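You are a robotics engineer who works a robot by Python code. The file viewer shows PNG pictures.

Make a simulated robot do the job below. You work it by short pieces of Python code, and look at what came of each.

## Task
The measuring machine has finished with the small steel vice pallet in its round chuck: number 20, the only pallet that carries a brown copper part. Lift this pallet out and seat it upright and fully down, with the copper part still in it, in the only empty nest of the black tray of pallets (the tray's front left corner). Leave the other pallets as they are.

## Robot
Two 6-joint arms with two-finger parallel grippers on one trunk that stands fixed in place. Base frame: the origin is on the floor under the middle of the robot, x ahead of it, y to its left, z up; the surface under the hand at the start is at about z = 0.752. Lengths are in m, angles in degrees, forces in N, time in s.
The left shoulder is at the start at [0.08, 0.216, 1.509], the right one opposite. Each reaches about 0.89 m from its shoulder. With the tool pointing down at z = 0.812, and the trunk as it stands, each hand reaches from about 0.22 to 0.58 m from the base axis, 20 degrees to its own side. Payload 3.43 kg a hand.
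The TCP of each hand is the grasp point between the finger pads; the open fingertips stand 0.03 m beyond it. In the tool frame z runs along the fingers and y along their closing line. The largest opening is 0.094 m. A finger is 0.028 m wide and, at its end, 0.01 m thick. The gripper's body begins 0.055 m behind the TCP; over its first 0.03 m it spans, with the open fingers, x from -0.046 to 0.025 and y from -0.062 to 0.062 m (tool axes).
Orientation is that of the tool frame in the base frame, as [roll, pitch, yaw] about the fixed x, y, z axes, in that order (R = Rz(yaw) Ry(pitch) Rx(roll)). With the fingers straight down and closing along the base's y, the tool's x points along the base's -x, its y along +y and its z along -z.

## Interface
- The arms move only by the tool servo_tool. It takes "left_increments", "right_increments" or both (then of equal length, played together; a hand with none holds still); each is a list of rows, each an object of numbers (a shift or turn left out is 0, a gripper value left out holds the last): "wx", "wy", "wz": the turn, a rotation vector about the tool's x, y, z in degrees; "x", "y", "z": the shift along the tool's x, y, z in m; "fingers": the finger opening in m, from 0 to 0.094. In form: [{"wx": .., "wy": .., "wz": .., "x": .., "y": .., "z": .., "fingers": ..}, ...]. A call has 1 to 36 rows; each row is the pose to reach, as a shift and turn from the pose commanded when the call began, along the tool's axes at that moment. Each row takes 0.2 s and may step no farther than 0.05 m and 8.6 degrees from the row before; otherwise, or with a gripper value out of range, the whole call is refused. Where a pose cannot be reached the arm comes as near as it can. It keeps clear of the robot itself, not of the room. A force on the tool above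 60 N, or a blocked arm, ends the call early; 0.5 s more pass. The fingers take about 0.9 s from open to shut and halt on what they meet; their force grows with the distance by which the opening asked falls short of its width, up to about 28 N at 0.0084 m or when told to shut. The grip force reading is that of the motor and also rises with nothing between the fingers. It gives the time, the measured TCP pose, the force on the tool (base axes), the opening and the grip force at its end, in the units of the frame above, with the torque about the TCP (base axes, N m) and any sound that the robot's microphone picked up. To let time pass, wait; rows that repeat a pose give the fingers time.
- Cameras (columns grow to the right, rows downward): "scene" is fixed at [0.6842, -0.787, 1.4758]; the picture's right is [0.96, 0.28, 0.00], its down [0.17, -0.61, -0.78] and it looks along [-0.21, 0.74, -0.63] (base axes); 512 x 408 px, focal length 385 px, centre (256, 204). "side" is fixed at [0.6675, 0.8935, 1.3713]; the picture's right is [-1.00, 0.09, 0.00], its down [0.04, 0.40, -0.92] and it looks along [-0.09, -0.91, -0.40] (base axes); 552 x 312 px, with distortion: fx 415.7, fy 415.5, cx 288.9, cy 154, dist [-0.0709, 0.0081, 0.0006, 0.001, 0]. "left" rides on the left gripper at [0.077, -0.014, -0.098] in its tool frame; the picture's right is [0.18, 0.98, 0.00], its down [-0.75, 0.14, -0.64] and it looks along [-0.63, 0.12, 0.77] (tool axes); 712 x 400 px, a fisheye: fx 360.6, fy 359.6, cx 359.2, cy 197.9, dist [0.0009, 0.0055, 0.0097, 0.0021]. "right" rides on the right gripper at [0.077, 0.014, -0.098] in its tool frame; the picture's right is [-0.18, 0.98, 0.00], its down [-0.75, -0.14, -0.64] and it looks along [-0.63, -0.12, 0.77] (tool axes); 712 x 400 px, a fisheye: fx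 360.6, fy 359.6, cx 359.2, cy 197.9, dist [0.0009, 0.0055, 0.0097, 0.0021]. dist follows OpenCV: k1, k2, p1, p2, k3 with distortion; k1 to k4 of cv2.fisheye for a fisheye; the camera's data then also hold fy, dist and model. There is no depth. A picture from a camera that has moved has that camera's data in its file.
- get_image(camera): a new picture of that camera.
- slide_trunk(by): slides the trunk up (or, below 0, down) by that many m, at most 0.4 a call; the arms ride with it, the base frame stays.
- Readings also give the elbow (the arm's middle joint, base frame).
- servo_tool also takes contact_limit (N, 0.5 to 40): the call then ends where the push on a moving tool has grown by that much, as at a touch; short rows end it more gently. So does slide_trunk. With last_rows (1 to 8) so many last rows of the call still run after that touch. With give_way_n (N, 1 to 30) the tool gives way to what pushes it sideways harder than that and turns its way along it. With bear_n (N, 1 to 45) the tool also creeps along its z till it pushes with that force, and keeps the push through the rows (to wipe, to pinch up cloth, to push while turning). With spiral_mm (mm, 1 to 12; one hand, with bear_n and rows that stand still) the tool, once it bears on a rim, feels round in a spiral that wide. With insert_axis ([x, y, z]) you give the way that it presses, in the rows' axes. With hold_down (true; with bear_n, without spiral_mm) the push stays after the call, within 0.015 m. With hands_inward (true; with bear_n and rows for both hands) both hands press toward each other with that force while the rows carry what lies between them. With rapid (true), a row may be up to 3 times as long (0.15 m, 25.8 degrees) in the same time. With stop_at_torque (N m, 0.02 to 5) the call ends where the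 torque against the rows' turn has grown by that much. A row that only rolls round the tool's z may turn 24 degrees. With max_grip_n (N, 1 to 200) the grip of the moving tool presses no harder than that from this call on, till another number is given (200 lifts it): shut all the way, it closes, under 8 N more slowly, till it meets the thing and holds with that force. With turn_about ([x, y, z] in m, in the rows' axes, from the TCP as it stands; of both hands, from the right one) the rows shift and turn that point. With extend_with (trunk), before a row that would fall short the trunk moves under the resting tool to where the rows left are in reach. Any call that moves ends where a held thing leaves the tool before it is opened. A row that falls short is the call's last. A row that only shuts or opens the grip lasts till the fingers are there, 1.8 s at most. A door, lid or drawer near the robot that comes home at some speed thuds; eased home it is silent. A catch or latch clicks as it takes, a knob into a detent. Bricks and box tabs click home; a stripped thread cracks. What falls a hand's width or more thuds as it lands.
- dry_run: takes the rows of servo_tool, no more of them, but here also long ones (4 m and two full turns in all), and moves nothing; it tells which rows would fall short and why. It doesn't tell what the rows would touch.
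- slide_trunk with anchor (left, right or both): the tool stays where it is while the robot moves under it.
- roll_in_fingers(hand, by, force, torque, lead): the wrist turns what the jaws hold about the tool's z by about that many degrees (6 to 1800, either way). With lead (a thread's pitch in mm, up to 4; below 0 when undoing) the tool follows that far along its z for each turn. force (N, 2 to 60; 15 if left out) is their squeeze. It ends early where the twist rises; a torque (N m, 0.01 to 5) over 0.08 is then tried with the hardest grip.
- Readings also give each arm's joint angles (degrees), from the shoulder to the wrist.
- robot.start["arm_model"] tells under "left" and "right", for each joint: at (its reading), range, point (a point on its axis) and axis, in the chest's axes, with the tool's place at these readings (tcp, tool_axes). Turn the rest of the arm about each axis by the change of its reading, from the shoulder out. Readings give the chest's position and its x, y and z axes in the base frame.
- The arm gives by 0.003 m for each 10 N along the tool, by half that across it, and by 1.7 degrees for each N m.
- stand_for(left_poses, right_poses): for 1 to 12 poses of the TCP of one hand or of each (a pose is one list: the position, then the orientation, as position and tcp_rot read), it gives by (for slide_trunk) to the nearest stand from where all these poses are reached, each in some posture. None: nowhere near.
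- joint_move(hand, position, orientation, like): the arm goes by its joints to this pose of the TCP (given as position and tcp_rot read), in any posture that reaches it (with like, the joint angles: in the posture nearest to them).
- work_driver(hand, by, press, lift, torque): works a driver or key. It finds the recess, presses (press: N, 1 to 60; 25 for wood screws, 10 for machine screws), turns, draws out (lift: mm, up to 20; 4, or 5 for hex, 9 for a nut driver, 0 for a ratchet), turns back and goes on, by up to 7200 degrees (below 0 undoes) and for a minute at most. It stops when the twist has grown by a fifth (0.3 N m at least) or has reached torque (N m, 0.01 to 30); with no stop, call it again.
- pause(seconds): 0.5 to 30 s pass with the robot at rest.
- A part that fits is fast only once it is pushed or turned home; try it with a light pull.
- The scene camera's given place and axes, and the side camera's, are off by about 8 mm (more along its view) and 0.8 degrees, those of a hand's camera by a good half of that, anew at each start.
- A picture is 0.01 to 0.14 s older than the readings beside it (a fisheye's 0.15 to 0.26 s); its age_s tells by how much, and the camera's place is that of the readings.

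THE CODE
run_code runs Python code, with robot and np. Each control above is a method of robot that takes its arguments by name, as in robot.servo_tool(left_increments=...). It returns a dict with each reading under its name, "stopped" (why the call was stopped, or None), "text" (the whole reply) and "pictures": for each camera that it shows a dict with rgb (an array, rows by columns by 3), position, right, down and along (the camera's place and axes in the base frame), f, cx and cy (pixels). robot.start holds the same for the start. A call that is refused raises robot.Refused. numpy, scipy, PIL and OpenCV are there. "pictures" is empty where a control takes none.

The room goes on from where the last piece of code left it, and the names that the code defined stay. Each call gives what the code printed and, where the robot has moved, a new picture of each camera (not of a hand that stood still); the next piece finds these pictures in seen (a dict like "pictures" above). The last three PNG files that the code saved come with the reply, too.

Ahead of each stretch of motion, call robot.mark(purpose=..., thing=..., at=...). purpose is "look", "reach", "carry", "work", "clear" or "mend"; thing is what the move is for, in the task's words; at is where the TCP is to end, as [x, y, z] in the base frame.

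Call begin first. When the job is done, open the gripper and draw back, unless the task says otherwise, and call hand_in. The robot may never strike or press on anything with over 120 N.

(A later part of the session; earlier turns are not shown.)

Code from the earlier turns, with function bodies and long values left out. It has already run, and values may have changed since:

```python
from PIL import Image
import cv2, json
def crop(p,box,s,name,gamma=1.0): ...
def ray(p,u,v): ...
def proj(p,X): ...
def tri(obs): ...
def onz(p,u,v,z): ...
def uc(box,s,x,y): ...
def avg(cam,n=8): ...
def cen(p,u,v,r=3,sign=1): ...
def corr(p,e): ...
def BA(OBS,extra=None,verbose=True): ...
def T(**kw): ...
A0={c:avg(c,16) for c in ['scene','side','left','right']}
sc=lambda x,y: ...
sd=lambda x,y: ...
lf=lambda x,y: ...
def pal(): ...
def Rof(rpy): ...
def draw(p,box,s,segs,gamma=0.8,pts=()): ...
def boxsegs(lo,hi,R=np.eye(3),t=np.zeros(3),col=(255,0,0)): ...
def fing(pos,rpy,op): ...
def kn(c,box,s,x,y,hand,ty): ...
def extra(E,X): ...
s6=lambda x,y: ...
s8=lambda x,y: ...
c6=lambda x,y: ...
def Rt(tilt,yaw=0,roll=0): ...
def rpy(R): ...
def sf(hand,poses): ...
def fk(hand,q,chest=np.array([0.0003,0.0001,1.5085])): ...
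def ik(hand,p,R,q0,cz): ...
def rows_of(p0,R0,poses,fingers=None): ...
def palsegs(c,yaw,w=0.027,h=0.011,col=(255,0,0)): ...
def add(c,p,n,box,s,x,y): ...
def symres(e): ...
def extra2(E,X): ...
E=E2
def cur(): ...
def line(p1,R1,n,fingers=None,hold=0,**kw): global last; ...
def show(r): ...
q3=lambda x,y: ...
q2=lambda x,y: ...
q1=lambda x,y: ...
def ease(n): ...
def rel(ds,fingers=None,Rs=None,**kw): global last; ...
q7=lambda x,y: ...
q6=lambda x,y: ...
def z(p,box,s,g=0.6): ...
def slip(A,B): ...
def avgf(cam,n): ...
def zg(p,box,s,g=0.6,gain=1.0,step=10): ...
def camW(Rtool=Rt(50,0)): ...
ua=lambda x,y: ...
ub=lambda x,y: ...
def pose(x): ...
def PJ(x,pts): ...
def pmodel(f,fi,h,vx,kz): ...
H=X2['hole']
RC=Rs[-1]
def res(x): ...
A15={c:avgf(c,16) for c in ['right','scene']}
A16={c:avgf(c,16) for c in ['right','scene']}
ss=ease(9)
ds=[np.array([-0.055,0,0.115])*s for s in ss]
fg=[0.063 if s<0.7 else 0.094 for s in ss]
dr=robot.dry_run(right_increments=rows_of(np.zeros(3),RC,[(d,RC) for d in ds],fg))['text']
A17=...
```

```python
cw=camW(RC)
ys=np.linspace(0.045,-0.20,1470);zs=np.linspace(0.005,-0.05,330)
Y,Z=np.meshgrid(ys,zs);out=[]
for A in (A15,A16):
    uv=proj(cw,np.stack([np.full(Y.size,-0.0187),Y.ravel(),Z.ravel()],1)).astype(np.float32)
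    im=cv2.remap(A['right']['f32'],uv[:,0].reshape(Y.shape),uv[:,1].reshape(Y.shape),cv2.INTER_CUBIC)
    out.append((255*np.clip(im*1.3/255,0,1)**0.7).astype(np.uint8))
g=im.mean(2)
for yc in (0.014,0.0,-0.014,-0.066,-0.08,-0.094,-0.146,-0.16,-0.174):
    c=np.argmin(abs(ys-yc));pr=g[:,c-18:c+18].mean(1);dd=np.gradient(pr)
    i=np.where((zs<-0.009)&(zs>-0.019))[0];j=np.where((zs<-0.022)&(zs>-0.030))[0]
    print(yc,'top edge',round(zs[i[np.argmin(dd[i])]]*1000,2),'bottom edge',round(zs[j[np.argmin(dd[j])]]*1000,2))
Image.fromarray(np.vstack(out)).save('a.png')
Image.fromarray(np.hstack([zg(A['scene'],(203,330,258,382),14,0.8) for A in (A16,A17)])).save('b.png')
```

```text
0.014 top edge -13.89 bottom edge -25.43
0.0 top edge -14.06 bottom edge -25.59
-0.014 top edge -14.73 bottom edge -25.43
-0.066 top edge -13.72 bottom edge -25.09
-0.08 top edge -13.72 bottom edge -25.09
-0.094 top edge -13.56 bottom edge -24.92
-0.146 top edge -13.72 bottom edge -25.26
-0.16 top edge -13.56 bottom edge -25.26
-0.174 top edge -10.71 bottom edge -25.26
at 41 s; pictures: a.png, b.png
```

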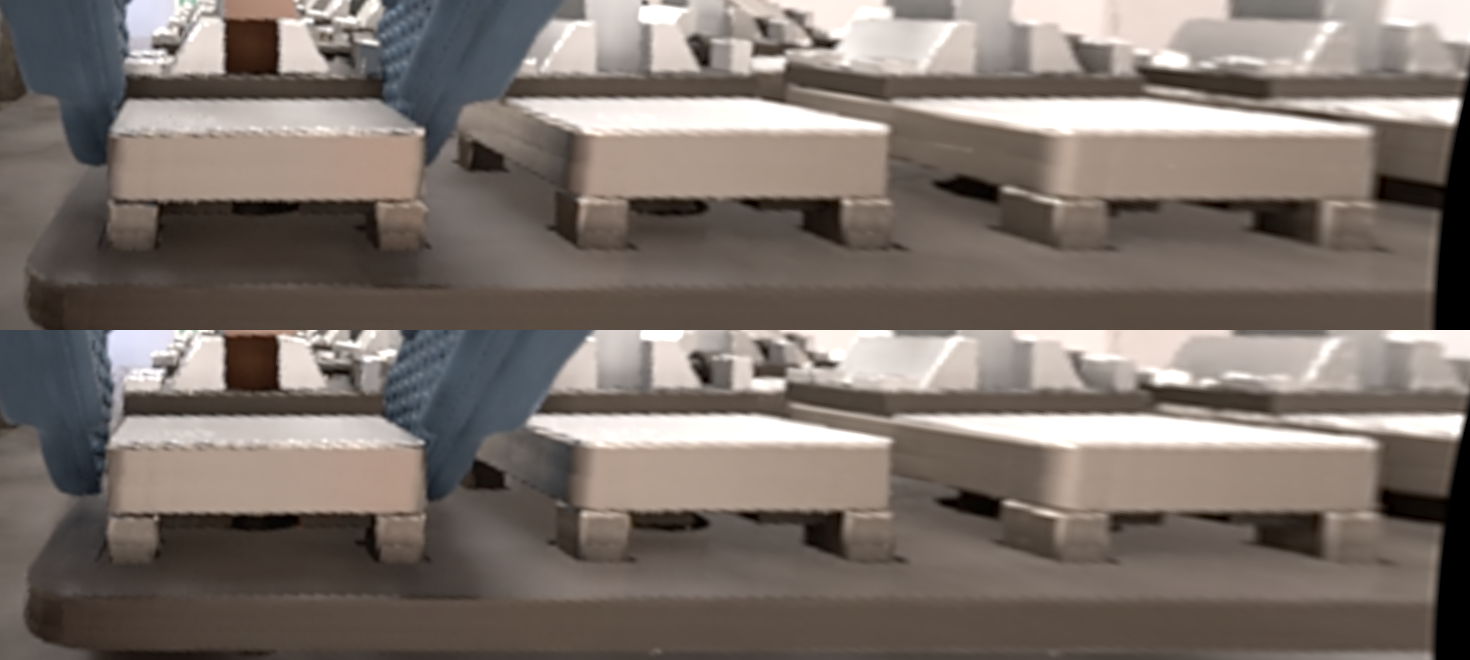

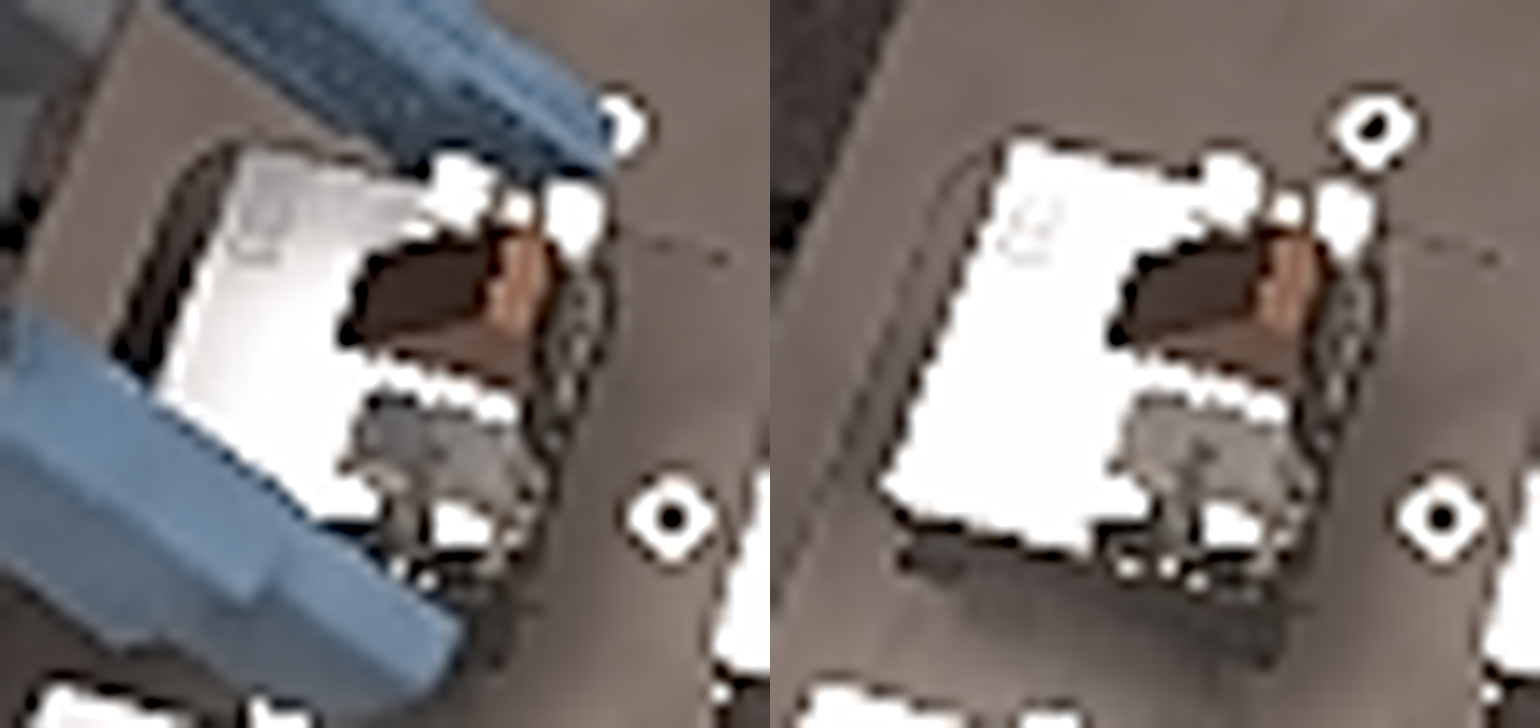

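Request:
hand_in()

```text
Handed in.
```

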